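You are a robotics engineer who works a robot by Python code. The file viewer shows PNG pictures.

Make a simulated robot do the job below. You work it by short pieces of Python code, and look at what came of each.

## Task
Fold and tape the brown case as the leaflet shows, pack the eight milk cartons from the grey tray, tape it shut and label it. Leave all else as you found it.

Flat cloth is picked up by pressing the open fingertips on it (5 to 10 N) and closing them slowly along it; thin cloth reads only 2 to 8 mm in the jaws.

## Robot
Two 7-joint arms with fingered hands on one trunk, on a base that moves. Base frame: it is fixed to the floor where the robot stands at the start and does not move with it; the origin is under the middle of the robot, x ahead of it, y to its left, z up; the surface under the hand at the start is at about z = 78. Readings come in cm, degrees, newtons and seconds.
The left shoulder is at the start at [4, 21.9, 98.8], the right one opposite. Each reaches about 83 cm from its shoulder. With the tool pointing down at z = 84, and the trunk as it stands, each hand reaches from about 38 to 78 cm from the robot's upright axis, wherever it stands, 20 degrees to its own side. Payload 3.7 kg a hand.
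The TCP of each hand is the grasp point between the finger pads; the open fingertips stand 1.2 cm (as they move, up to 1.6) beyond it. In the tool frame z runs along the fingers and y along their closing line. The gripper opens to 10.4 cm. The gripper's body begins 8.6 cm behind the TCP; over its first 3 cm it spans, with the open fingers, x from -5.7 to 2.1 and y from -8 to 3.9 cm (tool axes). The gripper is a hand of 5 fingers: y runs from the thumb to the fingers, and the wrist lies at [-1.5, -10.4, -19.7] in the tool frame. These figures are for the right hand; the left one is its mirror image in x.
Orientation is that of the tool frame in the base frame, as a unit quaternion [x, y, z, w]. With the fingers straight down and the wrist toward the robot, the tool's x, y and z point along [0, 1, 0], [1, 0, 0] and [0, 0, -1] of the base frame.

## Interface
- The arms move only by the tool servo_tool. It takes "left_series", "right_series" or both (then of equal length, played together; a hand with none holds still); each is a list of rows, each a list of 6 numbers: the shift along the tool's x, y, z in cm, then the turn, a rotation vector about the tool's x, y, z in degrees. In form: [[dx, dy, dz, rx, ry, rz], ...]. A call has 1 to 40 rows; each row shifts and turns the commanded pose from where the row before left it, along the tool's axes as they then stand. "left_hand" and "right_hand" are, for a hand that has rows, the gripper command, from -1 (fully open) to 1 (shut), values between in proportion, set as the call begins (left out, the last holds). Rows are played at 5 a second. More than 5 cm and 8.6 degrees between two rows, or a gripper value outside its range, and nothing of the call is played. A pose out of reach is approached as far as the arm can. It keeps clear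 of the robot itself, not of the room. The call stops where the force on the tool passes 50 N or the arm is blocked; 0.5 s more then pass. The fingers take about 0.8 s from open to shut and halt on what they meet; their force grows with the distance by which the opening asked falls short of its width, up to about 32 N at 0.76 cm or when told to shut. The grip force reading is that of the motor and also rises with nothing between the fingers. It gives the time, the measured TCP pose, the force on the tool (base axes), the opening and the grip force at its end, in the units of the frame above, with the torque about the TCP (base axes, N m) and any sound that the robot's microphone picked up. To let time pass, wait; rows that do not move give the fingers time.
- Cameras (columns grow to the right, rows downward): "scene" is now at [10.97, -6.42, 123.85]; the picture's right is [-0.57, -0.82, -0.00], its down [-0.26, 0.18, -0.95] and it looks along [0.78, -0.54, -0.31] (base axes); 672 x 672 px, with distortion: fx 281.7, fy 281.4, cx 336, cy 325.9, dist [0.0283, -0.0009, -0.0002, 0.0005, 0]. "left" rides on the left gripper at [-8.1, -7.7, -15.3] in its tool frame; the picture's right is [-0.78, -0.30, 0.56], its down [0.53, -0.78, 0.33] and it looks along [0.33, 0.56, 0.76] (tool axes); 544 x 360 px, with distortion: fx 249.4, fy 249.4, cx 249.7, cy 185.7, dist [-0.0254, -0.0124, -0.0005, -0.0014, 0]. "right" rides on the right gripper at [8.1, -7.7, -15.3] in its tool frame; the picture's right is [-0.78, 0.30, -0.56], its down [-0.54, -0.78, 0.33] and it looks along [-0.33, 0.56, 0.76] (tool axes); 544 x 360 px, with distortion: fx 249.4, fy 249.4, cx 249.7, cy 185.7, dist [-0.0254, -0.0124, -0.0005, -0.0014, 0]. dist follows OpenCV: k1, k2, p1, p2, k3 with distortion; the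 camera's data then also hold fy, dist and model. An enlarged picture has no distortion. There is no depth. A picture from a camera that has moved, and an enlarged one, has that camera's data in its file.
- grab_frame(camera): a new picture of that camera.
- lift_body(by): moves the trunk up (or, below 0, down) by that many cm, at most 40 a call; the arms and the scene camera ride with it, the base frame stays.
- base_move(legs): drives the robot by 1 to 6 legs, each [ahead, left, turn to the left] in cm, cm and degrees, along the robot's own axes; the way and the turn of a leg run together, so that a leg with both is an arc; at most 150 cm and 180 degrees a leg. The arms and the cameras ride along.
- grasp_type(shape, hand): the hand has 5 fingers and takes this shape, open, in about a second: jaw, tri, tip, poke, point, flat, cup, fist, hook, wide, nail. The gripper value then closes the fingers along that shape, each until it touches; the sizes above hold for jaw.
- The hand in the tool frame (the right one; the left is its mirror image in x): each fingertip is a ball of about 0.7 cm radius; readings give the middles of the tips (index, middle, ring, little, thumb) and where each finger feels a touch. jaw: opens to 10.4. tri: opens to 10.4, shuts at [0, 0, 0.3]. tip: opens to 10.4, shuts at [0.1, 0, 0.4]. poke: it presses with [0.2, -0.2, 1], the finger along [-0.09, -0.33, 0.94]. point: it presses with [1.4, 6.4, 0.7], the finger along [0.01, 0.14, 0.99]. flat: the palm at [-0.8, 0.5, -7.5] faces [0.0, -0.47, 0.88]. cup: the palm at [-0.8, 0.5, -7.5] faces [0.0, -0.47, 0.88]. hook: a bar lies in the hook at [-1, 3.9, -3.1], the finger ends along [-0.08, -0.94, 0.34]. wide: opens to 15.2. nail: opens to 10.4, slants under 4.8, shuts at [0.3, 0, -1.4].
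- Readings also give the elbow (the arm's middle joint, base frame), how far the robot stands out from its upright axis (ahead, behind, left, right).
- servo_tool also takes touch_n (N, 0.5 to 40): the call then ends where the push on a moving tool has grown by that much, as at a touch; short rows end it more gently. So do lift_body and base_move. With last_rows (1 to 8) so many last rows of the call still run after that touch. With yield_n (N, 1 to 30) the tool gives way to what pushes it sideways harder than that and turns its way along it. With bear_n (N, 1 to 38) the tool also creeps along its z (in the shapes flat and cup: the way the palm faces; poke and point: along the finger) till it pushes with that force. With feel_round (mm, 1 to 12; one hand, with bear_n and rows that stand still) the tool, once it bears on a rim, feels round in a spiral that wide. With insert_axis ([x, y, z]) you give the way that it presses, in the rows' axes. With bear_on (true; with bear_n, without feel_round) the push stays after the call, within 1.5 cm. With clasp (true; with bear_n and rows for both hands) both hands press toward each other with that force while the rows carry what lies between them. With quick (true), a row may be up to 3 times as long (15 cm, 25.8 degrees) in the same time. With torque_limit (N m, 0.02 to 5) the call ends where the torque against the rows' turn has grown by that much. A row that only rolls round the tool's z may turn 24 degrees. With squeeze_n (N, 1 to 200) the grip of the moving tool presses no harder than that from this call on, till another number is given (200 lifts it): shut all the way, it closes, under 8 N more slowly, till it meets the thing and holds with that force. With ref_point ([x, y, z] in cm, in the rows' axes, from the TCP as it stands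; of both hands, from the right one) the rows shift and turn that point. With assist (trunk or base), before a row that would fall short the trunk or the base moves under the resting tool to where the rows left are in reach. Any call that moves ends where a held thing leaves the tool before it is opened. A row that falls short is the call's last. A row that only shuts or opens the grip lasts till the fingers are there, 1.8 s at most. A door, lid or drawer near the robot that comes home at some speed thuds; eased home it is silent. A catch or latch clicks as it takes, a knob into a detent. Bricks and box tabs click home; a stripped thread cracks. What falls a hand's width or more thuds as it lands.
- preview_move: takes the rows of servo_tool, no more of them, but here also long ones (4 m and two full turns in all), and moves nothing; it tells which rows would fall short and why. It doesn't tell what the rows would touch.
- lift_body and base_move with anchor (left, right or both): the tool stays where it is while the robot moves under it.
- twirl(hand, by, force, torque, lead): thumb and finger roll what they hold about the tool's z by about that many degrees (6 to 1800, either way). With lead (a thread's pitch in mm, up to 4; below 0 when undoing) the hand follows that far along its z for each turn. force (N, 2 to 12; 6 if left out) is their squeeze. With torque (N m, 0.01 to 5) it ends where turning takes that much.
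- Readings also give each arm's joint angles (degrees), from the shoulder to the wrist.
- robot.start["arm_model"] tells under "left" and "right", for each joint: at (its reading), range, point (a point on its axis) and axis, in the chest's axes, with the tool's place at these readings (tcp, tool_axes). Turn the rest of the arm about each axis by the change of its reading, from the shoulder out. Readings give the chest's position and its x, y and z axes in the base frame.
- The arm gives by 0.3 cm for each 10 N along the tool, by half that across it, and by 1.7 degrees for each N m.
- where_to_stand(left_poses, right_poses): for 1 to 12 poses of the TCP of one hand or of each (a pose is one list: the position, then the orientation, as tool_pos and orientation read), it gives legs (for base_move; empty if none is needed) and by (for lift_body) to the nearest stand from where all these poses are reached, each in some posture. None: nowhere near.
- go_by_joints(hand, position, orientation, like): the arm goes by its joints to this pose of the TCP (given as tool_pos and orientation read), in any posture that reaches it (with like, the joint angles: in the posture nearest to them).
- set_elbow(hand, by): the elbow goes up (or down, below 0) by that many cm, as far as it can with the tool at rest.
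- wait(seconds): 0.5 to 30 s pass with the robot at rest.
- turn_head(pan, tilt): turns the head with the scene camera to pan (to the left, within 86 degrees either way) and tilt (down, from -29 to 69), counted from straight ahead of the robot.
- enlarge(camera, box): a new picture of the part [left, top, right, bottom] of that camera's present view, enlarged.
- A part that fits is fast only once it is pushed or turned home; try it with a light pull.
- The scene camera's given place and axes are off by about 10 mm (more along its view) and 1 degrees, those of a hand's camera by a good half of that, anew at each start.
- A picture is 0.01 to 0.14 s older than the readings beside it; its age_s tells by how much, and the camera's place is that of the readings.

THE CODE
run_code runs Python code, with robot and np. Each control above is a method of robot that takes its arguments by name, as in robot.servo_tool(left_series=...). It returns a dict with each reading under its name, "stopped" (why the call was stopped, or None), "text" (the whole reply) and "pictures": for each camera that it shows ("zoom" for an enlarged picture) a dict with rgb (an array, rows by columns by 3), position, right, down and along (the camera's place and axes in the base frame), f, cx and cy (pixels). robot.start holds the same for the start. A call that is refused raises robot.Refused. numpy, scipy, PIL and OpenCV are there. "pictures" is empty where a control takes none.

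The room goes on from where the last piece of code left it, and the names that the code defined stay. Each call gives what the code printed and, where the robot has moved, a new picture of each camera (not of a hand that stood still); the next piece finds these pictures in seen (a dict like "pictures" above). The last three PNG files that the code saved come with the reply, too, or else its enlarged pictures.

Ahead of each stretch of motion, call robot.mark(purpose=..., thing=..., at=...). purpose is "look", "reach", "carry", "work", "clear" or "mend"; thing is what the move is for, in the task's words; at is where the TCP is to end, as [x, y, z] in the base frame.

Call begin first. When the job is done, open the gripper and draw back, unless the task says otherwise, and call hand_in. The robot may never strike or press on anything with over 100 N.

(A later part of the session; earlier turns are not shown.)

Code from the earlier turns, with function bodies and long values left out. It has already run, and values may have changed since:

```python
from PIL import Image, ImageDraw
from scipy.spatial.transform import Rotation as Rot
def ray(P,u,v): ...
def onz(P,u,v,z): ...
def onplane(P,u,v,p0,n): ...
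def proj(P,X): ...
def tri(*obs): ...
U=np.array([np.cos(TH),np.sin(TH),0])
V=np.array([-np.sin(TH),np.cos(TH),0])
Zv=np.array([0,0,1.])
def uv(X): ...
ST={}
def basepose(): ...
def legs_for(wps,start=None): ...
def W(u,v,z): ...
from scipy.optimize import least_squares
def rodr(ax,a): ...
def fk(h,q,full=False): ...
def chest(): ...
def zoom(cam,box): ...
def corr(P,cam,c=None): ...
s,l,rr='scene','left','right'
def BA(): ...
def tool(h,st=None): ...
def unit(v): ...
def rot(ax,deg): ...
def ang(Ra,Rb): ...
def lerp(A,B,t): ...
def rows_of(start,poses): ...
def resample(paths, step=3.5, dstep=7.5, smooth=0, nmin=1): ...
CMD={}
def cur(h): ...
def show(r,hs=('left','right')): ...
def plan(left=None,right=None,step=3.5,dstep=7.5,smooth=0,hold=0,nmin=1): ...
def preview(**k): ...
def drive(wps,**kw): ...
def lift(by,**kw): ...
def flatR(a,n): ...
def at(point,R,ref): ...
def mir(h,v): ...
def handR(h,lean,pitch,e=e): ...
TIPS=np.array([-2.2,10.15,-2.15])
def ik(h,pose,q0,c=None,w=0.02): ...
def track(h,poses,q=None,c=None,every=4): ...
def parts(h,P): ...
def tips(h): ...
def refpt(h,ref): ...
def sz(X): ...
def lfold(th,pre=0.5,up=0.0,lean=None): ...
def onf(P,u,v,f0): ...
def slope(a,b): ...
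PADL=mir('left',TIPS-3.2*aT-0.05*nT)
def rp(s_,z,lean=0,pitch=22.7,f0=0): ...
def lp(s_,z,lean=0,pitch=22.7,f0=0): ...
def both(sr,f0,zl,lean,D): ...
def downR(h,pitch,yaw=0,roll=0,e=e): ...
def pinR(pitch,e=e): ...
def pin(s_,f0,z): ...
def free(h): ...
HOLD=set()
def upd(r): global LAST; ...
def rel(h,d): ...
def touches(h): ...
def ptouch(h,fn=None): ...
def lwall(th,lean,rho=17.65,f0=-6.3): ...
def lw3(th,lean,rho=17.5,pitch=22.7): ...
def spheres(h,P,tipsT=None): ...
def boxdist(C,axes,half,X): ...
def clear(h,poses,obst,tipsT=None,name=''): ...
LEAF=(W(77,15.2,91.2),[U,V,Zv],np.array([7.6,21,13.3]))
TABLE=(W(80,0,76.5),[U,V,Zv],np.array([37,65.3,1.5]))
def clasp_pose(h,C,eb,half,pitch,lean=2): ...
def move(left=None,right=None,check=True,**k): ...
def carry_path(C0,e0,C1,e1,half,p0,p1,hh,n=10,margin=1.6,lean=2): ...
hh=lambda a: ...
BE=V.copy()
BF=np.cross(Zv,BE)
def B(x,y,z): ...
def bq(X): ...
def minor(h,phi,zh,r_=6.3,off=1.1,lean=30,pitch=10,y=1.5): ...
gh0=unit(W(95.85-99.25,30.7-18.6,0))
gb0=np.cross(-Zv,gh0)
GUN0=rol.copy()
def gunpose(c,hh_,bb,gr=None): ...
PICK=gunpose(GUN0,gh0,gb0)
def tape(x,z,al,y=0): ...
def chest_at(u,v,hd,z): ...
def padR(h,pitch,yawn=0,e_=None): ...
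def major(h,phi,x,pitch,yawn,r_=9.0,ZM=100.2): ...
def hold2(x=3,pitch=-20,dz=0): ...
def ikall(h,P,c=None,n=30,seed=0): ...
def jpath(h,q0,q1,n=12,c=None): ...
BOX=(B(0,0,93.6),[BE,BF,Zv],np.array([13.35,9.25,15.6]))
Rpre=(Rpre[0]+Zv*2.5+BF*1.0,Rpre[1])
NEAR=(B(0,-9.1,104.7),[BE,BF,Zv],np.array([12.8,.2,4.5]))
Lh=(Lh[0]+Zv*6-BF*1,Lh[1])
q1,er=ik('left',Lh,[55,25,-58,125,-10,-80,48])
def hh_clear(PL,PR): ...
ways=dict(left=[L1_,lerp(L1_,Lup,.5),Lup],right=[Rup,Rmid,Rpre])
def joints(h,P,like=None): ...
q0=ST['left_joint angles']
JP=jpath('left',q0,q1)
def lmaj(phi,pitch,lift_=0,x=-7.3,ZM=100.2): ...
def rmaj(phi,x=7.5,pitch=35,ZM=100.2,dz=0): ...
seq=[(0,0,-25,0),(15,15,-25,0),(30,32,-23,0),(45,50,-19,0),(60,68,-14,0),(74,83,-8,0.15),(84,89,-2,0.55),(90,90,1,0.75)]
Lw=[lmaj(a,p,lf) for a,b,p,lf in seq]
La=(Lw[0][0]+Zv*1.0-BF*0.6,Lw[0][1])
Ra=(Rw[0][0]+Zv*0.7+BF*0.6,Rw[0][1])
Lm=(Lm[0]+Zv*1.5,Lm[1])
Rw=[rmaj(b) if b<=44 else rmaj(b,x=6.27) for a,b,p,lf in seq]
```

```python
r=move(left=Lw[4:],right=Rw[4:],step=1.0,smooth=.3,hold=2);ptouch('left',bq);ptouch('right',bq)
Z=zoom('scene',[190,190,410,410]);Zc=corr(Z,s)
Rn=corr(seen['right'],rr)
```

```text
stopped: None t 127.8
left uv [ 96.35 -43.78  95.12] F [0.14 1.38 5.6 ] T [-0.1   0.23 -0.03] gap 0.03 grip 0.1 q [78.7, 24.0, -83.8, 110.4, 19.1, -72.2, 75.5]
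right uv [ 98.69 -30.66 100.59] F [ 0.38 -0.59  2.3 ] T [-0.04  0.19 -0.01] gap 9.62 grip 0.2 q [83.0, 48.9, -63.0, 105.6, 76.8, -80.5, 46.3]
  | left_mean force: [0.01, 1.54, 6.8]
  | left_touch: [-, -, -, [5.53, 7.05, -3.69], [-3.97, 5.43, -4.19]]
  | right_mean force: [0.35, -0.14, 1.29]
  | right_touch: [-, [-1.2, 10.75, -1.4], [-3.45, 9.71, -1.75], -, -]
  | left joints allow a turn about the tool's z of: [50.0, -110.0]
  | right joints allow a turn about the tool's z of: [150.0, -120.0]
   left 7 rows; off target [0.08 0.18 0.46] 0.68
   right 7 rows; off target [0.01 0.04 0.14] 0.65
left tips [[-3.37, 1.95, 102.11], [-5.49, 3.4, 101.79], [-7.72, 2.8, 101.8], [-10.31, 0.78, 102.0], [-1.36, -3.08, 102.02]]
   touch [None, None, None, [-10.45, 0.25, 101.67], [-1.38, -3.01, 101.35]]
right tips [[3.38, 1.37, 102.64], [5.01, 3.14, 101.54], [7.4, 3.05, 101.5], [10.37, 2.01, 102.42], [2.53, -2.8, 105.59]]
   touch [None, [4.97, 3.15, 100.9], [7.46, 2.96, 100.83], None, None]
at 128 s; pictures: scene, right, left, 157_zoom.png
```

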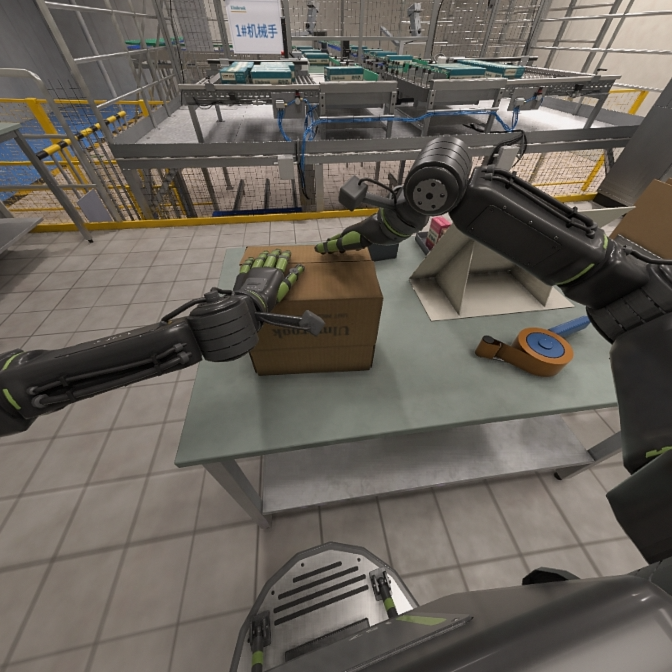

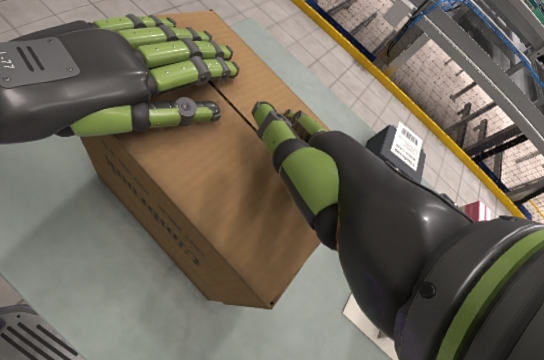

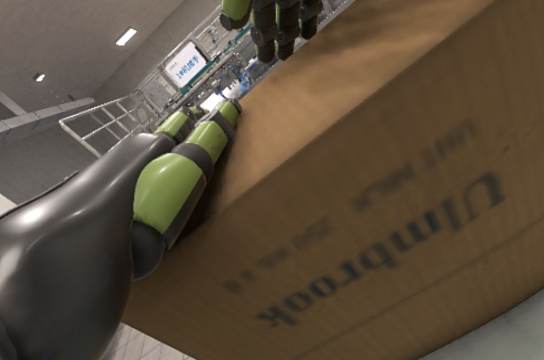

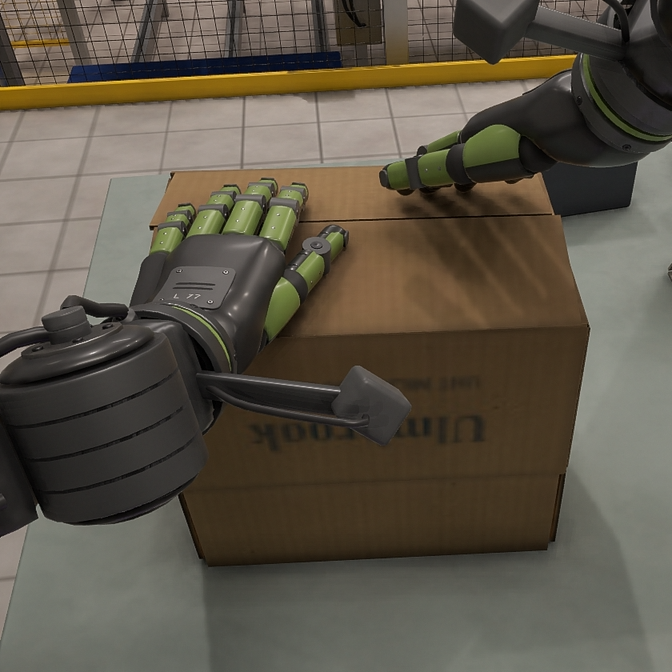

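```python
P=cur('left');ref=P[0]+P[1]@PADL
Pn=at(ref-Zv*0.95,rot(BE,-1.5)@P[1],PADL)
r=move(left=[Pn],step=0.4,hold=2);ptouch('left',bq);ptouch('right',bq)
Zr=corr(zoom('right',[60,0,400,330]),rr)
```

```text
stopped: None t 129.3
left uv [ 96.37 -43.79  94.54] F [-0.7   1.77  8.9 ] T [-0.    0.36 -0.01] gap 0.03 grip 0.1 q [78.0, 24.1, -83.6, 110.0, 19.8, -71.7, 75.4]
  | left_mean force: [0.57, 1.24, 8.44]
  | left_touch: [[-1.22, 9.33, -1.95], [1.14, 10.27, -1.43], [3.29, 9.45, -1.95], [5.59, 7.22, -3.37], [-3.98, 5.43, -4.12]]
  | right_mean force: [-0.14, -0.32, -0.15]
  | left joints allow a turn about the tool's z of: [50.0, -110.0]
   left 5 rows; off target [-0.06  0.17  0.69] 1.2
left tips [[-3.44, 2.01, 101.18], [-5.56, 3.5, 101.05], [-7.8, 2.9, 101.05], [-10.43, 0.79, 101.03], [-1.47, -3.05, 101.31]]
   touch [[-3.39, 1.97, 100.5], [-5.53, 3.43, 100.43], [-7.82, 2.85, 100.49], [-10.54, 0.65, 100.72], [-1.44, -2.89, 100.72]]
right tips [[3.35, 1.52, 102.54], [4.95, 3.45, 101.5], [7.38, 3.19, 101.4], [10.34, 2.15, 102.35], [2.49, -2.64, 105.51]]
   touch []
at 129 s; pictures: scene, left, 161_zoom.png
```

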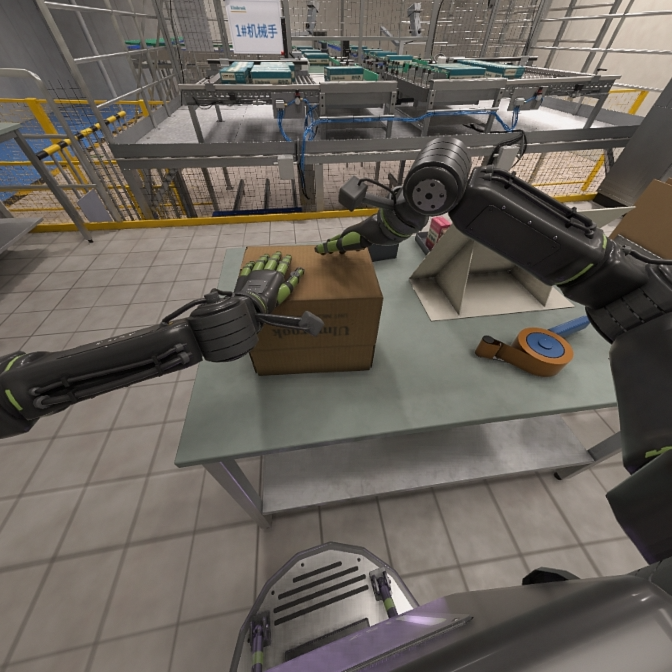

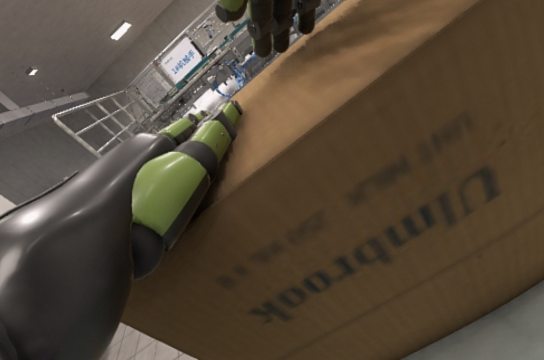

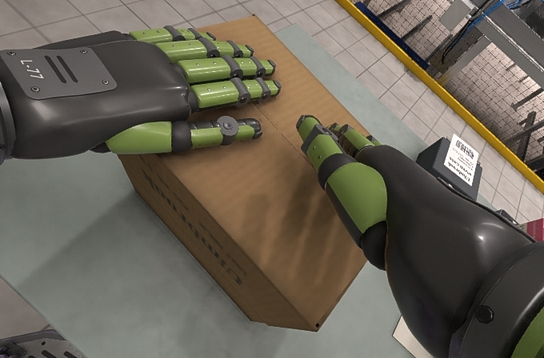

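```python
HOLD.add('left')
JAW=[[0.6,5.9,0.3],[-1.1,5.9,0.4],[-2.8,6,0],[-4.3,5.7,-1.9],[0,-6,0.2]]
robot.mark(purpose='reach',thing='tape gun',at=list(PICK[0]))
P0=cur('right');P1=(P0[0]+Zv*7+V*6+U*3,P0[1])
Hov=(PICK[0]+Zv*9,PICK[1]);P2=lerp(P1,Hov,.5);P2=(W(103,-2,105),P2[1])
ps=plan(right=[P1,P2],smooth=.4);clear('right',ps['right'],[LEAF,(B(0,0,89.3),[BE,BF,Zv],np.array([13.35,9.25,11.3]))])
r=move(right=[P1,P2],smooth=.4)
Rb=corr(r['pictures']['right'],rr)
r=upd(robot.grasp_type(shape='jaw',hand='right'))
ps=plan(right=[(W(101,15,97),PICK[1]),Hov],smooth=.4);clear('right',ps['right'],[LEAF,TABLE])
r=move(right=[(W(101,15,97),PICK[1]),Hov],smooth=.4,right_hand=-0.3)
Zr=corr(zoom('right',[60,60,420,300]),rr)
Zs=corr(zoom('scene',[215,215,405,405]),s)
```

```text
right [[19.6 18.4 16.4 14.1 11.9 10.1  8.8  7.5  7.1  7.1]
 [ 2.3  4.6  6.   6.6  7.9  9.3 11.3 13.7 16.4 19.1]]
stopped: None t 131.8
right uv [103.18  -1.87 104.85] F [-0.06 -0.36  0.3 ] T [-0.05  0.01 -0.01] gap 9.62 grip 0.1 q [77.7, 86.5, -50.8, 100.4, 96.9, -81.6, 7.2]
  | left_touch: [[-1.26, 9.31, -2.07], [1.05, 10.4, -1.34], [3.3, 9.49, -1.89], [5.55, 7.14, -3.34], [-4.11, 5.47, -4.08]]
  | right joints allow a turn about the tool's z of: [70.0, -80.0]
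   right 10 rows; off target [ 0.18  0.13 -0.15] 0.36
Traceback (most recent call last):
  File "code62", line 9, in <module>
    Rb=corr(r['pictures']['right'],rr)
            ~~~~~~~~~~~~~^^^^^^^^^
KeyError: 'right'
at 132 s; pictures: scene, right, left
```

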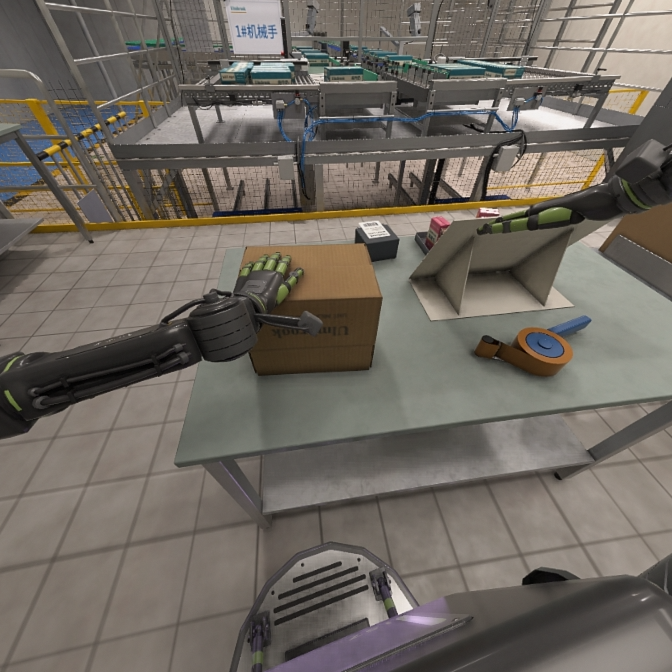

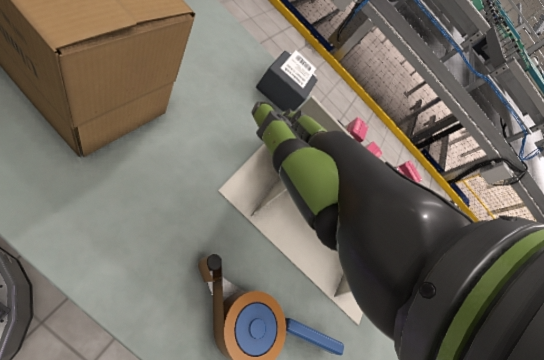

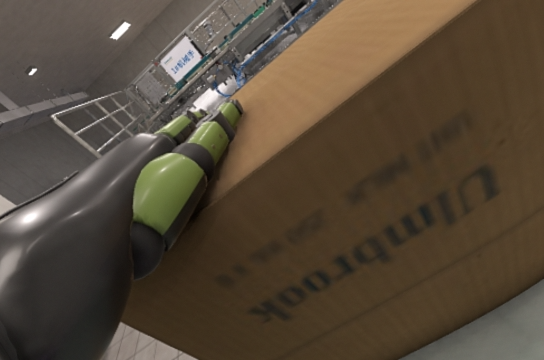

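```python
Zb=corr(zoom('right',[0,0,240,160]),rr)
Zs=corr(zoom('scene',[225,220,395,390]),s)
Zg=corr(zoom('right',[185,240,365,360]),rr)
```

```text
at 132 s; pictures: 166_zoom.png, 167_zoom.png, 168_zoom.png
```

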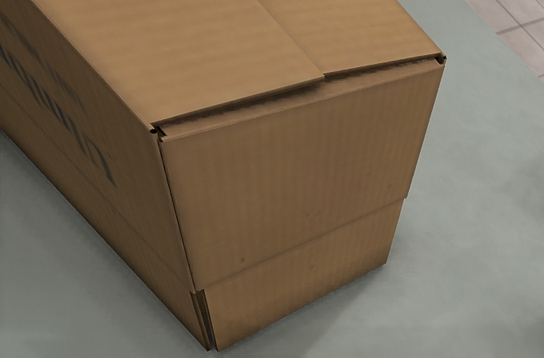

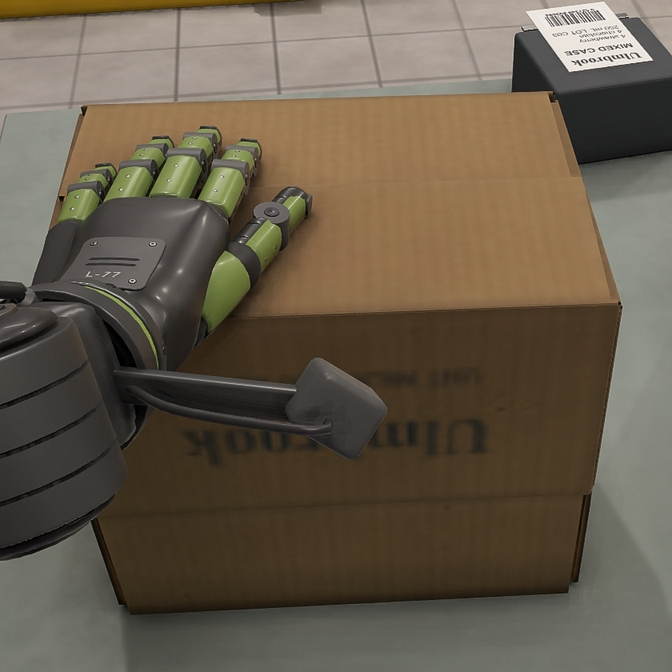

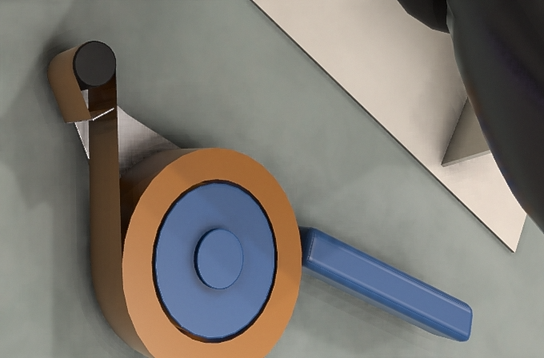

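```python
nr,e1=tri((Zb,150,123),(Zs,616,302));sr,e2_=tri((Zb,324,74),(Zs,581,176));fr,e3_=tri((Zb,442,54),(Zs,549,92))
print(bq(nr),e1,bq(sr),e2_,bq(fr),e3_)
fl=onz(Zs,88,106,fr[2]);sl=onz(Zs,59,195,sr[2]);print(bq(fl),bq(sl))
print('bottom',bq(onz(Zs,131,614,78)),bq(onz(Zs,568,592,78)),bq(onz(Zb,207,350,78)))
print('wall corners',bq(tri((Zb,161,142),(Zs,621,306))[0]),bq(tri((Zb,196,291),(Zs,592,493))[0]))
print('hub',uv(onz(Zg,219,258,83.72)),'roller',uv(onz(Zg,95,63,83.58)))
print('handle',[uv(onz(Zg,*p,82.4)) for p in[(313,229),(308,259),(470,305),(467,335)]])
r=upd(robot.grasp_type(shape='jaw',hand='right'))
ps=plan(right=[(W(101,15,97),PICK[1]),Hov],smooth=.4);clear('right',ps['right'],[LEAF,TABLE])
r=move(right=[(W(101,15,97),PICK[1]),Hov],smooth=.4,right_hand=-0.3)
Zr=corr(zoom('right',[60,60,420,300]),rr)
```

```text
[ 12.36 -10.88 100.17] [0.08 0.08] [ 12.74  -1.82 100.66] [0.15 0.15] [ 13.01   7.46 100.02] [0.16 0.16]
[-12.43   9.36 100.02] [-12.85  -0.08 100.66]
bottom [-13.16  -8.96  78.  ] [ 12.19 -10.6   78.  ] [ 12.27 -10.88  78.  ]
wall corners [ 12.75 -10.76  99.62] [ 12.65 -10.83  87.07]
hub [103.75  13.45  83.72] roller [100.81   1.76  83.58]
handle [array([98.63, 18.37, 82.4 ]), array([100.11,  18.93,  82.4 ]), array([95.13, 30.38, 82.4 ]), array([96.69, 30.88, 82.4 ])]
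 right [[10.2  9.9  9.6  9.2  8.9  8.4  7.8  7.1  6.3]
 [24.1 22.9 21.7 20.4 19.  17.4 15.4 12.9 10.5]]
stopped: None t 135.8
right uv [98.81 20.42 89.76] F [-0.06  0.85 -0.6 ] T [-0.   -0.02 -0.02] gap 6.8 grip 0.1 q [64.7, 84.4, -63.0, 56.2, 111.1, -61.2, -42.6]
  | left_touch: [-, [1.16, 10.34, -1.5], [3.33, 9.52, -2.04], -, [-3.43, 3.37, -5.09]]
  | right joints allow a turn about the tool's z of: [150.0, -20.0]
   right 9 rows; off target [ 0.09 -0.05  0.16] 0.21
at 136 s; pictures: scene, right, 172_zoom.png
```

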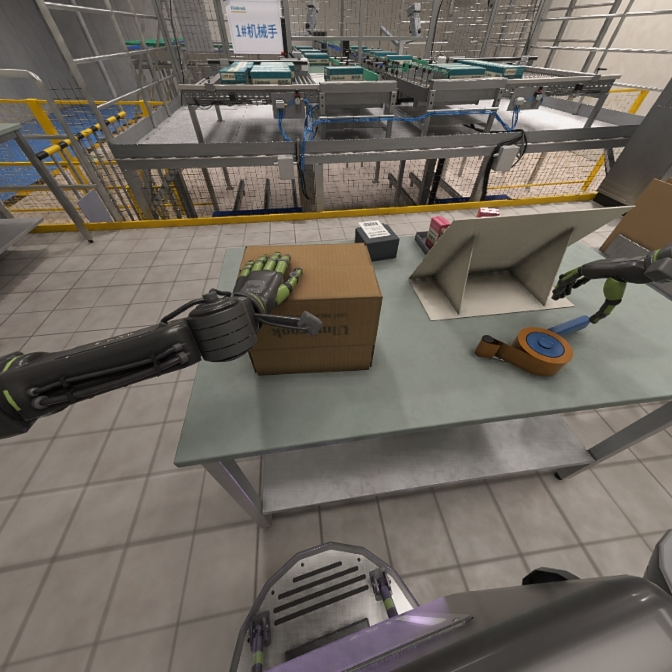

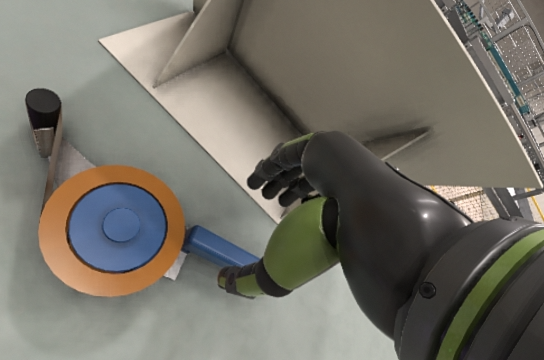

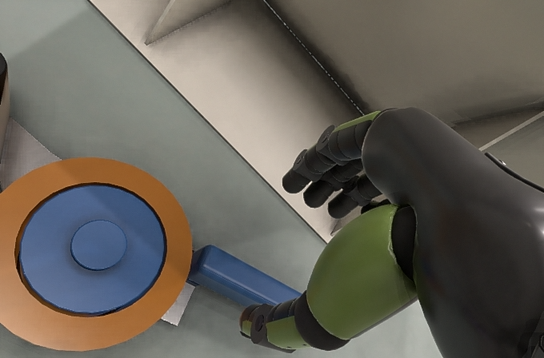

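```python
Rn=corr(seen['right'],rr)
def gq(X): d=np.array(X)-GUN0;return np.array([d@gh0,d@gb0,X[2]])
print('hub',gq(tri((Rn,121,224.5),(Zg,219,258))[0]),'roller',gq(tri((Rn,43,101),(Zg,95,63))[0]))
print('root',gq(tri((Zr,210,246),(Zg,313,229))[0]),gq(tri((Zr,197,268),(Zg,308,259))[0]))
print('edge',gq(onz(Zr,298,293,82.4)),gq(onz(Zr,272,306,82.4)))
print('plate corner',gq(onz(Zr,178,326,78.3)),gq(onz(Zr,194,288,78.3)))
ptouch('right',gq)
```

```text
hub [10.51  6.21 83.66] roller [ 0.08  0.17 83.32]
root [16.72  2.61 82.18] [16.49  4.38 82.61]
edge [24.44  2.65 82.4 ] [22.64  4.44 82.4 ]
plate corner [18.09  7.51 78.3 ] [18.01  4.65 78.3 ]
right tips [[18.02, -0.76, 89.36], [19.69, -0.75, 89.36], [21.39, -0.79, 89.71], [22.86, -1.02, 91.01], [18.51, 7.52, 89.41]]
   touch []
at 136 s; pictures: none, as the robot has not moved
```

```python
GUN0=GUN0+0.05*gh0+0.2*gb0
GR=np.array([18.5,3.26,0.4]);PICK=gunpose(GUN0,gh0,gb0)
robot.mark(purpose='reach',thing='tape gun handle',at=list(PICK[0]))
r=move(right=[PICK],step=2.5,quiet=True)
r=move(right=[PICK],nmin=3,right_hand=1,check=False);HOLD.add('right');ptouch('right',gq)
print(ST['right_fingertips'])
Zr=corr(zoom('right',[0,60,420,340]),rr)
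```

```text
stopped: None t 138.3
right uv [98.94 20.55 80.5 ] F [-0.72 -0.11  0.7 ] T [-0.02  0.05  0.02] gap 4.2 grip 0.0 q [51.9, 80.9, -65.5, 52.0, 122.9, -49.6, -52.9]
  | left_touch: [[-1.26, 9.44, -2.0], [1.07, 10.4, -1.52], [3.31, 9.5, -1.98], -, [-3.52, 5.53, -4.09]]
  | right joints allow a turn about the tool's z of: [20.0, -20.0]
   right 3 rows; off target [0.02 0.08 0.  ] 0.56
right tips [[17.93, 0.73, 80.05], [19.64, 0.72, 80.08], [21.33, 0.65, 80.36], [22.84, 0.42, 81.7], [18.61, 6.34, 80.16]]
   touch []
[[0.63, 2.58, 0.44], [-1.08, 2.58, 0.42], [-2.78, 2.64, 0.15], [-4.3, 2.86, -1.18], [-0.02, -3.04, 0.35]]
at 139 s; pictures: scene, right, 177_zoom.png
```

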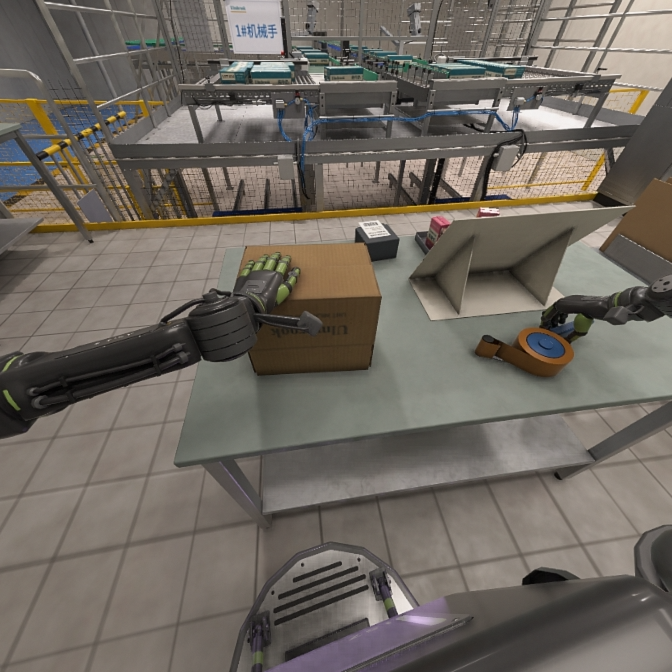

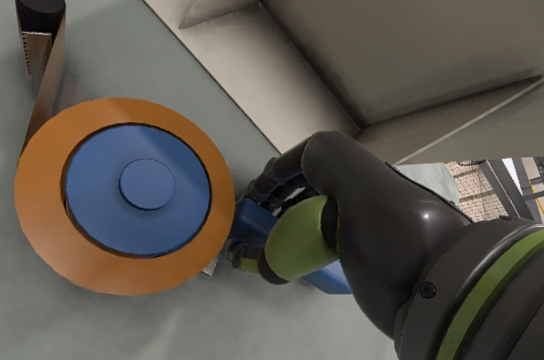

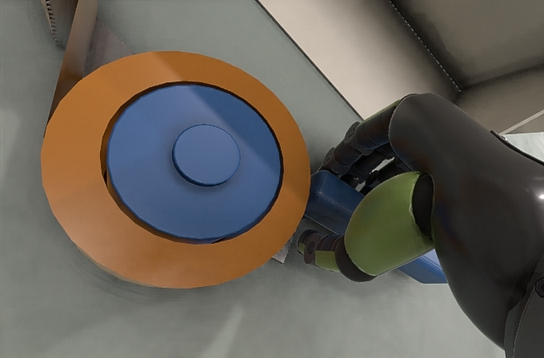

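```python
r=upd(robot.wait(seconds=0.5));show(r);ptouch('right',gq);ptouch('left',bq)
Rg0=corr(robot.grab_frame(camera='right')['pictures']['right'],rr)
if ST['right_grip_force']>15:
    robot.mark(purpose='carry',thing='tape gun',at=list(tape(17,97,-8)[0]))
    r=move(right=[rel('right',Zv*5)],step=2,hold=2);ptouch('right',gq)
```

```text
stopped: None t 139.5
left uv [ 96.36 -43.94  94.3 ] F [ 0.45 -0.02  6.  ] T [ 0.09  0.34 -0.03] gap 0.03 grip 0.0 q [78.1, 24.3, -83.6, 110.0, 20.1, -71.5, 75.1]
right uv [99.06 20.54 80.5 ] F [0.5  0.12 0.8 ] T [-0.02 -0.01  0.09] gap 1.64 grip 31.2 q [51.8, 80.8, -65.5, 51.8, 123.0, -49.6, -53.1]
  | left_mean force: [0.34, 0.64, 6.18]
  | left_touch: [[-1.02, 9.37, -1.9], [1.08, 10.37, -1.41], [3.28, 9.54, -1.92], -, [-3.42, 5.52, -4.05]]
  | right_mean force: [-0.77, 0.1, 0.22]
  | right_touch: [[0.66, 1.02, 0.42], [-1.12, 0.88, 0.37], [-2.72, 0.83, -0.06], [-4.17, 0.69, -1.21], [-0.01, -1.34, 0.29]]
right tips [[17.86, 2.0, 80.08], [19.59, 2.1, 80.08], [21.22, 2.17, 80.6], [22.7, 2.18, 81.69], [18.42, 5.07, 80.26]]
   touch [[17.86, 2.4, 80.07], [19.64, 2.52, 80.13], [21.24, 2.56, 80.58], [22.68, 2.69, 81.74], [18.54, 4.75, 80.22]]
left tips [[-3.51, 2.06, 100.67], [-5.61, 3.52, 100.71], [-7.96, 2.92, 100.7], [-10.56, 0.89, 101.0], [-2.07, -2.72, 101.06]]
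   touch [[-3.69, 2.1, 100.19], [-5.56, 3.56, 100.18], [-7.9, 2.98, 100.25], None, [-2.08, -2.65, 100.42]]
stopped: None t 141.2
right uv [98.89 20.35 85.52] F [-1.5   0.63 -4.8 ] T [ 0.24  0.14 -0.03] gap 1.06 grip 32.5 q [56.7, 84.2, -62.9, 56.4, 116.2, -54.7, -46.5]
  | left_mean force: [0.05, 0.79, 6.23]
  | left_touch: [-, [1.09, 10.36, -1.4], [3.37, 9.6, -1.89], -, [-3.37, 5.51, -4.08]]
  | right_mean force: [-0.07, -0.18, -4.04]
  | right_touch: [[0.83, 0.89, 0.54], [-1.1, 0.74, 0.29], [-2.7, 0.56, 0.02], [-4.12, 0.38, -1.25], [0.19, -1.35, 0.3]]
  | right joints allow a turn about the tool's z of: [150.0, -20.0]
   right 5 rows; off target [-0.17 -0.19  0.02] 0.18
right tips [[17.62, 1.97, 85.14], [19.52, 2.03, 85.23], [21.22, 2.04, 85.65], [22.53, 2.26, 86.87], [18.1, 5.03, 85.27]]
   touch [[17.56, 2.32, 84.97], [19.49, 2.45, 85.24], [21.08, 2.62, 85.53], [22.49, 2.78, 86.81], [18.21, 4.55, 85.22]]
at 141 s; pictures: scene, right
```

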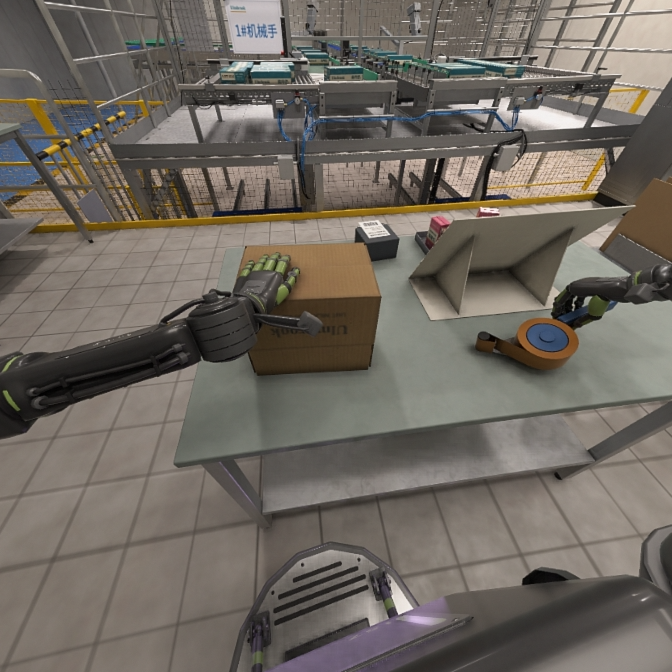

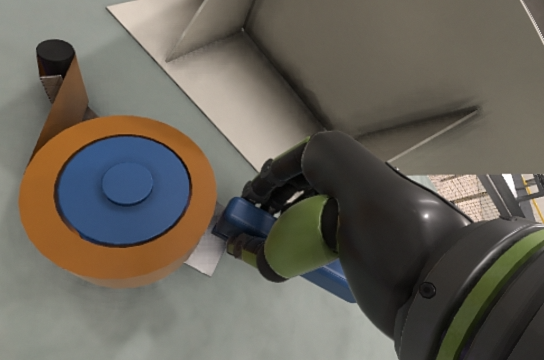

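```python
Rn=corr(seen['right'],rr);Sn=corr(seen['scene'],s)
Zs=corr(zoom('scene',[465,280,625,390]),s);Zr=corr(zoom('right',[0,20,380,310]),rr)
```

```text
at 141 s; pictures: 184_zoom.png, 185_zoom.png
```

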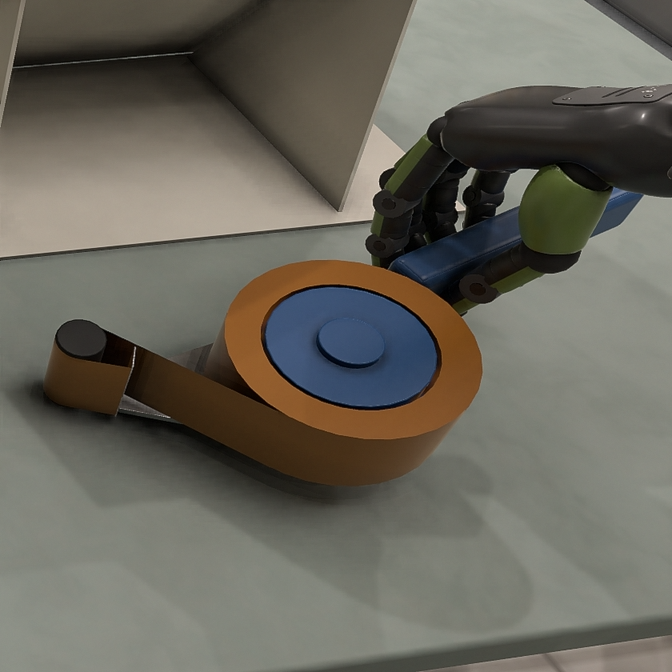

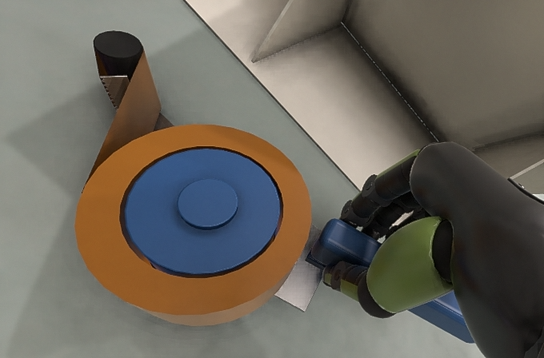

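```python
p,R=tool('right')
hubT=R.T@(tri((Zs,351,341),(Zr,208,202))[0]-p);rolT=R.T@(tri((Zs,81,339),(Zr,118,44))[0]-p);print(hubT,rolT)
BC=B(-0.1,-0.75,0);BE=rot(Zv,-4)@V;BF=np.cross(Zv,BE)
BOX=(B(0,0,89.1),[BE,BF,Zv],np.array([13.35,9.25,11.1]))
def gunspheres(P,G=None):
    p,R=P;pts_=[([18.5,3.26,k],1.3) for k in(-2,0,2)]+[([8+4*np.cos(a),-2.7+4*np.sin(a),k],1.6) for a in np.arange(0,6.28,.785) for k in(-1.5,1.5)]+[([-10,0,0],1.8)]
    Q=rot([0,1,0],-14) if G is None else G
    return np.array([p+R@Q@np.array(c) for c,_ in pts_]),np.array([x for _,x in pts_])
def gclear(poses,obst,G=None):
    print('gun',np.array([[(boxdist(*o,gunspheres(P,G)[0])-gunspheres(P,G)[1]).min() for o in obst] for P in poses]).T.round(1))
P0=cur('right');END=tape(20,103,0,y=-3)
W1=(P0[0]+Zv*9+U*2-V*2,lerp(P0,END,.28)[1]);W2=(W(103,3,110),lerp(P0,END,.65)[1])
ps=plan(right=[W1,W2,END],smooth=.5,step=3,dstep=6)
gclear(ps['right'],[TABLE,LEAF,BOX]);clear('right',ps['right'],[LEAF])
r=preview(right=[W1,W2,END],smooth=.5,step=3,dstep=6)
```

```text
[ 8.99 -2.3  -0.77] [18.45  4.8   1.94]
gun [[ 0.3  0.9  1.6  2.4  3.3  4.4  5.6  6.9  8.3  9.7 11.1 12.5 14.  15.4 16.9 18.3 19.6 20.9 22.3 23.8]
 [10.1 10.3 10.5 10.8 11.1 11.5 12.  13.  14.3 15.8 15.7 15.2 14.6 13.7 12.7 11.7 10.9  9.6  9.2  9.4]
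 [25.9 26.  26.1 26.  25.6 24.9 24.1 23.1 21.9 20.7 19.4 18.  16.5 15.  13.5 12.  10.4  8.7  7.2  5.9]]
 right [[10.4 11.2 12.  12.9 13.4 13.8 14.1 14.5 14.9 15.3 15.9 16.3 16.6 16.8 17.  17.2 17.7 18.5 19.5 20.8]]
20 rows; every row is in reach
right fingertips at the last pose, as now bent (base frame): [[80.0, -54.5, 120.8], [80.2, -54.5, 122.7], [80.6, -54.6, 124.4], [81.7, -55.0, 125.8], [81.6, -51.8, 121.3]]
at 141 s; pictures: scene
```

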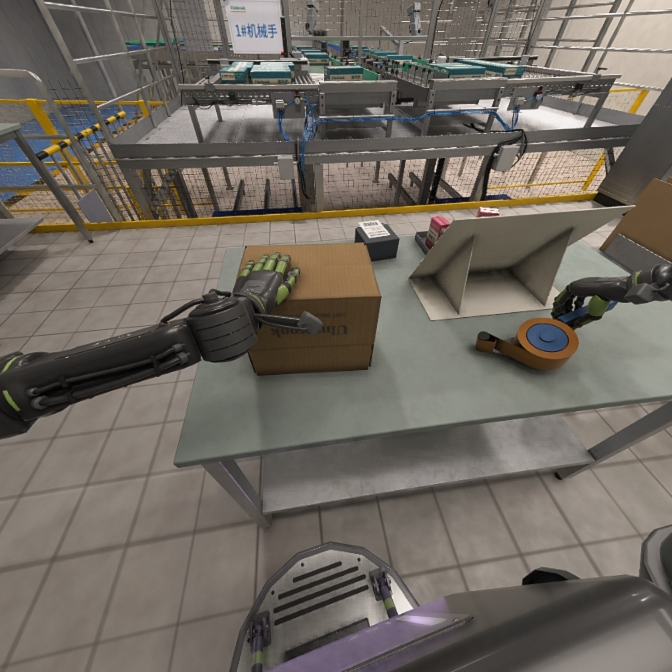

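```python
robot.mark(purpose='carry',thing='tape gun to the right end of the seam',at=list(END[0]))
r=move(right=[W1,W2,END],smooth=.5,step=3,dstep=6,hold=2);print(ST['right_fingertips'],r['right_touch'])
Zs=corr(zoom('scene',[330,60,530,330]),s);Zr=corr(zoom('right',[0,20,380,310]),rr)
```

```text
stopped: None t 146.9
right uv [ 95.88 -14.84 121.48] F [-0.31 -0.03 -3.7 ] T [-0.07 -0.07 -0.02] gap 1.08 grip 32.1 q [46.3, 81.0, -16.0, 123.8, 70.1, -32.9, -61.8]
  | left_mean force: [-0.1, 0.24, 6.59]
  | left_touch: [[-1.03, 9.24, -1.95], [1.09, 10.26, -1.4], [3.28, 9.48, -1.73], -, [-3.48, 5.46, -4.12]]
  | right_mean force: [-0.25, -0.01, -4.11]
  | right_touch: [[0.41, 1.07, 0.35], [-0.97, 0.78, 0.43], [-2.63, 0.62, 0.03], [-4.07, 0.3, -1.27], [0.01, -1.18, 0.2]]
  | right joints allow a turn about the tool's z of: [110.0, -210.0]
   right 22 rows; off target [-0.28  0.23 -0.02] 0.3
[[0.39, 1.42, 0.4], [-1.1, 1.28, 0.39], [-2.63, 1.06, 0.09], [-4.06, 0.79, -1.28], [0.06, -1.73, 0.34]] [[0.41, 1.07, 0.35], [-0.97, 0.78, 0.43], [-2.63, 0.62, 0.03], [-4.07, 0.3, -1.27], [0.01, -1.18, 0.2]]
at 147 s; pictures: scene, right, 190_zoom.png, 191_zoom.png
```

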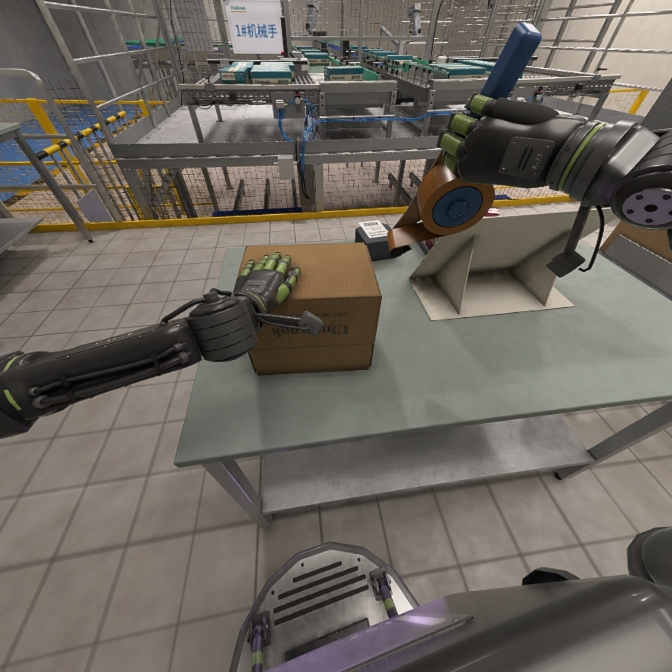

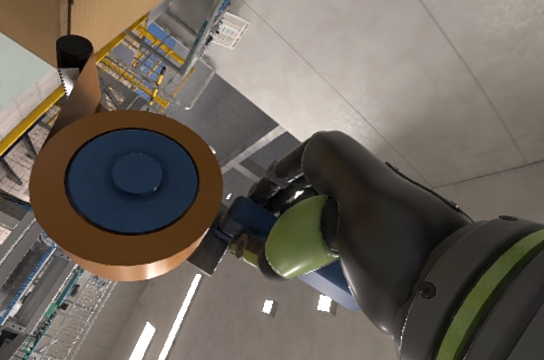

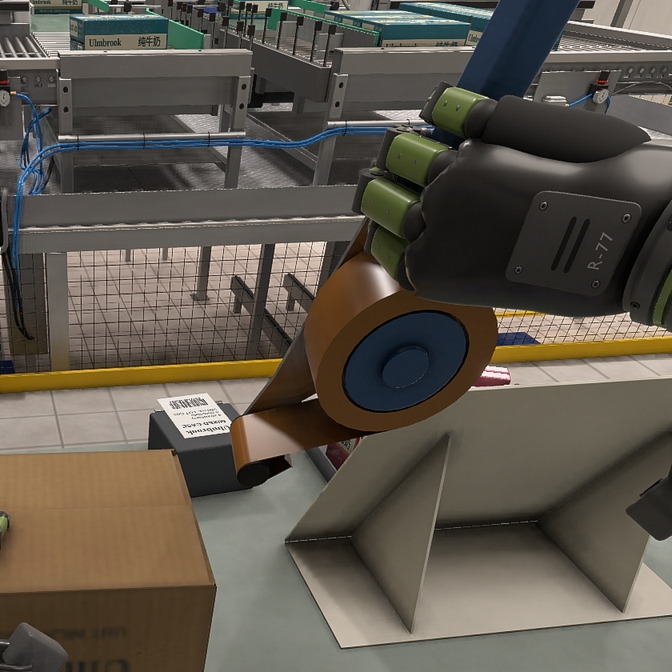

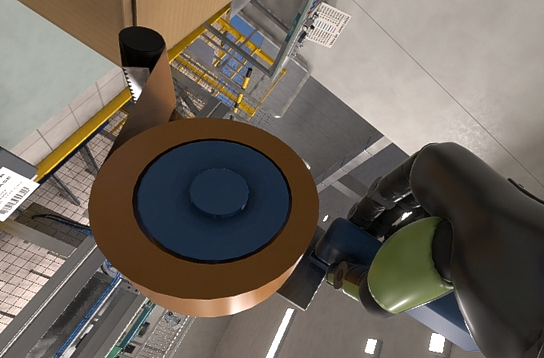

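```python
from scipy.ndimage import map_coordinates,gaussian_filter
def circ(c,r_,n=48,a0=0,a1=360): a=np.radians(np.linspace(a0,a1,n,endpoint=False));return np.c_[c[0]+r_*np.cos(a),c[1]+r_*np.sin(a),np.full(n,c[2])],np.c_[-np.sin(a),np.cos(a),np.zeros(n)]
def seg(a,b,n=10): a=np.array(a,float);b=np.array(b,float);return a+np.linspace(.1,.9,n)[:,None]*(b-a),np.tile(unit(b-a),(n,1))
def snap(P,X,T,w):
    img=gaussian_filter(P['rgb'].astype(float),(0.8,0.8,0));u=proj(P,X);t=proj(P,X+0.05*T)-u;t/=np.linalg.norm(t,axis=1)[:,None];n=np.c_[-t[:,1],t[:,0]]
    d=np.arange(-w,w+.01,.5);S=u[:,None]+d[None,:,None]*n[:,None]
    val=np.stack([map_coordinates(img[...,c],[S[...,1],S[...,0]],order=1,mode='nearest') for c in range(3)],-1)
    g=np.linalg.norm(np.gradient(val,axis=1),axis=2)*np.exp(-.5*(d/w)**2)[None];i=g.argmax(1)
    H,Wd=img.shape[:2];ok=(g.max(1)>2)&(u[:,0]>3)&(u[:,0]<Wd-3)&(u[:,1]>3)&(u[:,1]<H-3)&(i>0)&(i<len(d)-1)
    return u+d[i][:,None]*n,n,ok
GM=dict(roller=(0,0,-2.65),hub=(10.47,5.97,-2.82),tail=(29.2,3.26,-1.5))
GC=[circ((10.47,5.97,-2.45),5.38),circ((10.47,5.97,-2.45),3.88),circ((0,0,-2.65),1.2,20)]
def xf(x,pose): return pose[0]+x[:3],pose[1]@Rot.from_rotvec(np.radians(x[3:])).as_matrix()
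def fitgun(pose,pts_,pics,name='fit.png'):
    def res(x,ed,wp):
        o,A=xf(x,pose);out=[]
        for P,k,u,v in pts_: out+=list((proj(P,o+A@np.array(GM[k]))[0]-[u,v])*wp)
        for P,X,tg,n in ed: out+=list(((proj(P,o+X@A.T)-tg)*n).sum(1)*.5)
        return np.r_[out,x*0.01]
    x=least_squares(res,np.zeros(6),args=([],1)).x
    for w in(7,5,3):
        o,A=xf(x,pose);ed=[]
        for P in pics:
            for X,T in GC:
                tg,n,ok=snap(P,o+X@A.T,T@A.T,w);ed.append((P,X[ok],tg[ok],n[ok]))
        x=least_squares(res,x,args=(ed,.7),loss='cauchy',f_scale=.7).x
    o,A=xf(x,pose);ims=[]
    for P in pics:
        im=Image.fromarray(P['rgb']);d=ImageDraw.Draw(im)
        for X,T in GC:
            for u,v in proj(P,o+X@A.T): d.ellipse([u-1,v-1,u+1,v+1],fill=(0,255,0))
        for k in GM: u,v=proj(P,o+A@np.array(GM[k]))[0];d.ellipse([u-2,v-2,u+2,v+2],fill=(255,0,0))
        ims.append(im)
    out=Image.new('RGB',(sum(i.width for i in ims),max(i.height for i in ims)));xx=0
    for i in ims: out.paste(i,(xx,0));xx+=i.width
    out.save(name);return o,A
def inhand(o,A):
    p,R=tool('right');return R.T@(o-p),R.T@A
def gun_now(GH=None):
    p,R=tool('right');GH=GHAND if GH is None else GH;return p+R@GH[0],R@GH[1]
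Q=rot([0,1,0],-15);GHAND=(Q@np.array([18.5,3.26,-0.4]),Q@np.diag([-1.,-1,1]))
Sn=corr(seen['scene'],s)
o,A=fitgun(gun_now(),[(Zs,'hub',406,366),(Zr,'hub',219,191),(Zs,'roller',254,474),(Zr,'roller',142,40),(Sn,'tail',531,31)],[Zr,Zs])
GHAND=inhand(o,A);print(GHAND[0],np.degrees(Rot.from_matrix(GHAND[1]@np.diag([-1.,-1,1])).as_rotvec()),'roller at',bq(o))
```

```text
[17.43  6.11  4.47] [  0.1  -13.97   9.53] roller at [ 17.33   2.21 104.07]
at 147 s; pictures: fit.png
```

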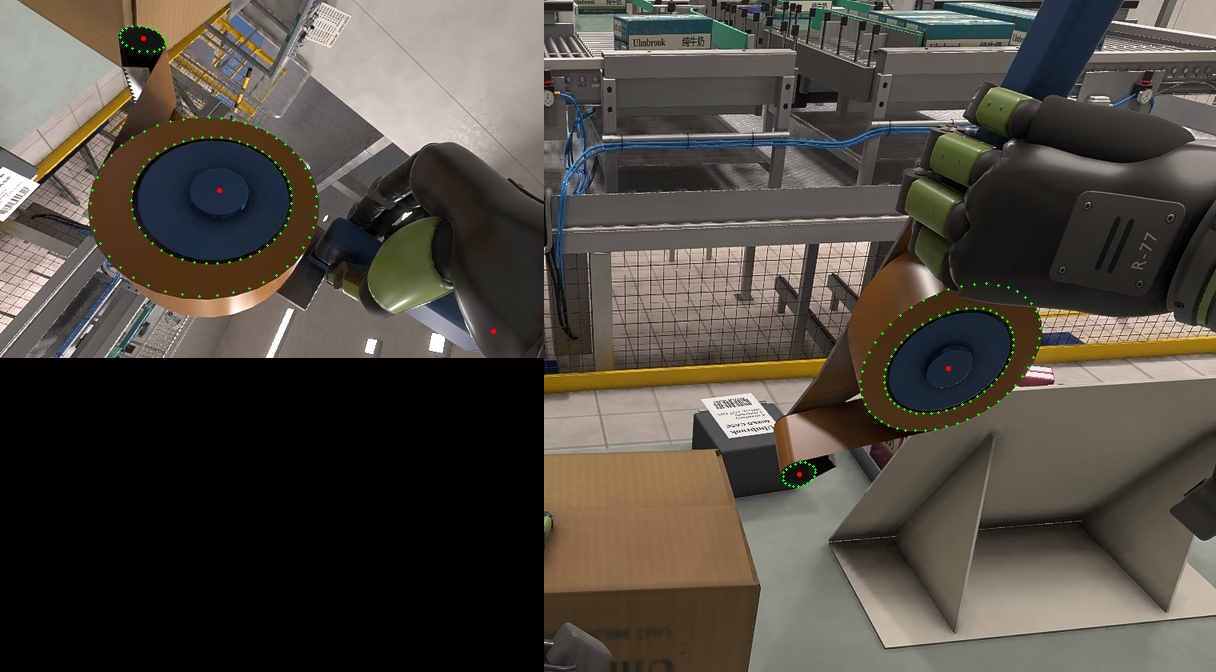

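```python
Zb=corr(zoom('scene',[225,220,395,390]),s)
Zl=corr(zoom('left',[100,0,544,300]),l)
```

```text
at 147 s; pictures: 193_zoom.png, 194_zoom.png
```

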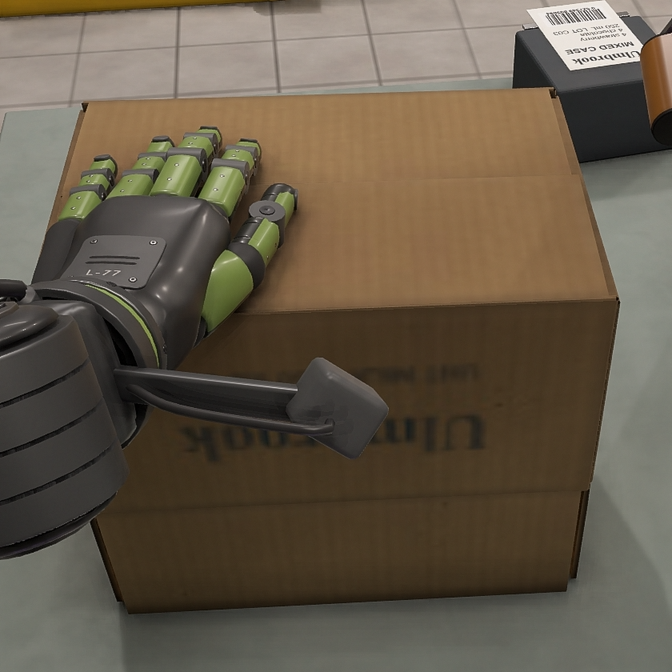

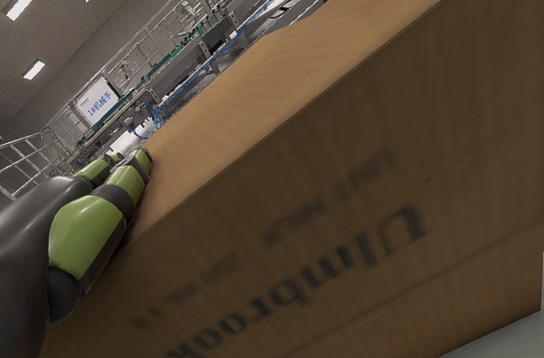

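```python
nr,fr,fl=[onz(Zb,*p,100.1) for p in[(614,297),(549,88),(88,103)]];print(bq(nr),bq(fr),bq(fl),bq(onz(Zb,577,175,100.3)))
BC=(nr+fl)/2;BC[2]=0;BE=unit((fr-fl)*[1,1,0]);BF=np.cross(Zv,BE);print(uv(BC),uv(BE),bq(nr),bq(fr),bq(fl))
def gun_target(x,z,al,y=0):
    a=np.radians(al);hh_=np.cos(a)*Zv-np.sin(a)*BE;bb=np.cos(a)*BE+np.sin(a)*Zv;return B(x,y,z),np.array([hh_,bb,np.cross(hh_,bb)]).T
def tape(x,z,al,y=0):
    o,A=gun_target(x,z,al,y);R=A@GHAND[1].T;return (o-R@GHAND[0],R)
def gun_state():
    o,A=gun_now();h_=A[:,0];k=A[:,2];return 'roller',bq(o),'alpha %.1f'%np.degrees(np.arctan2(-h_@BE,h_[2])),'axis',np.array([k@BE,k@BF,k[2]])
run=[tape(16.5,95.3,-8),tape(14.5,95.3,-8),tape(14.5,99.7,-3),tape(13.2,101.3,10),tape(3,101.3,30),tape(-13,101.3,52),tape(-14.5,99.7,55),tape(-14.5,95,55),tape(-14.5,95,30)]
r=preview(right=run,step=3)
track('right',run,every=1)
print([hh_clear(cur('left'),P) for P in run]);print([hh_clear(hold2(),P) for P in run])
```

```text
[ 13.04  -8.8  100.1 ] [ 12.48   9.53 100.1 ] [-12.97   9.2  100.1 ] [ 12.73   0.57 100.3 ]
[ 91.75 -38.05   0.  ] [0.06 1.   0.  ] [ 12.89  -9.17 100.1 ] [ 12.57   9.17 100.1 ] [-12.89   9.17 100.1 ]
27 rows; right hand would fall short: row 21, 22 (row 21: joint 2 at its end (1 is at the shoulder); short by 2.9 cm and 3.0 degrees; another posture of the arm reaches the last pose; with assist the robot looks for a place from which the rows are in reach)
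right fingertips at the last pose, as now bent (base frame): [[56.8, -91.9, 111.7], [56.1, -92.5, 112.9], [55.7, -93.3, 114.3], [56.1, -94.4, 115.8], [57.8, -89.9, 113.9]]
right 0 [ 48.  74. -23. 117.  78. -41. -70.] 0.0 elbow [132.  11. 106.]
right 1 [ 50.  70. -24. 118.  72. -44. -66.] 0.0 elbow [130.   9. 105.]
right 2 [ 66.  62. -29. 115.  72. -60. -67.] 0.0 elbow [126.   7. 106.]
right 3 [ 82.  49. -39. 112.  64. -76. -68.] 0.0 elbow [119.   2. 109.]
right 4 [ 96.  19. -59.  96.  49. -90. -66.] 0.01 elbow [113. -14. 115.]
right 5 [112. -23. -89.  40.  63. -77. -77.] 1.91 elbow [120. -36. 121.]
right 6 [109. -23. -90.  43.  60. -76. -76.] 3.73 elbow [119. -36. 120.]
right 7 [103. -23. -90.  45.  54. -76. -73.] 3.27 elbow [119. -36. 117.]
right 8 [103.  -6. -81.  68.  49. -73. -53.] 0.01 elbow [115. -28. 118.]
[21.1, 19.6, 20.7, 18.6, 11.0, 9.6, 9.6, 6.8, 2.3]
[16.1, 15.0, 17.9, 17.3, 16.2, 24.7, 25.1, 22.1, 16.4]
at 147 s; pictures: scene
```

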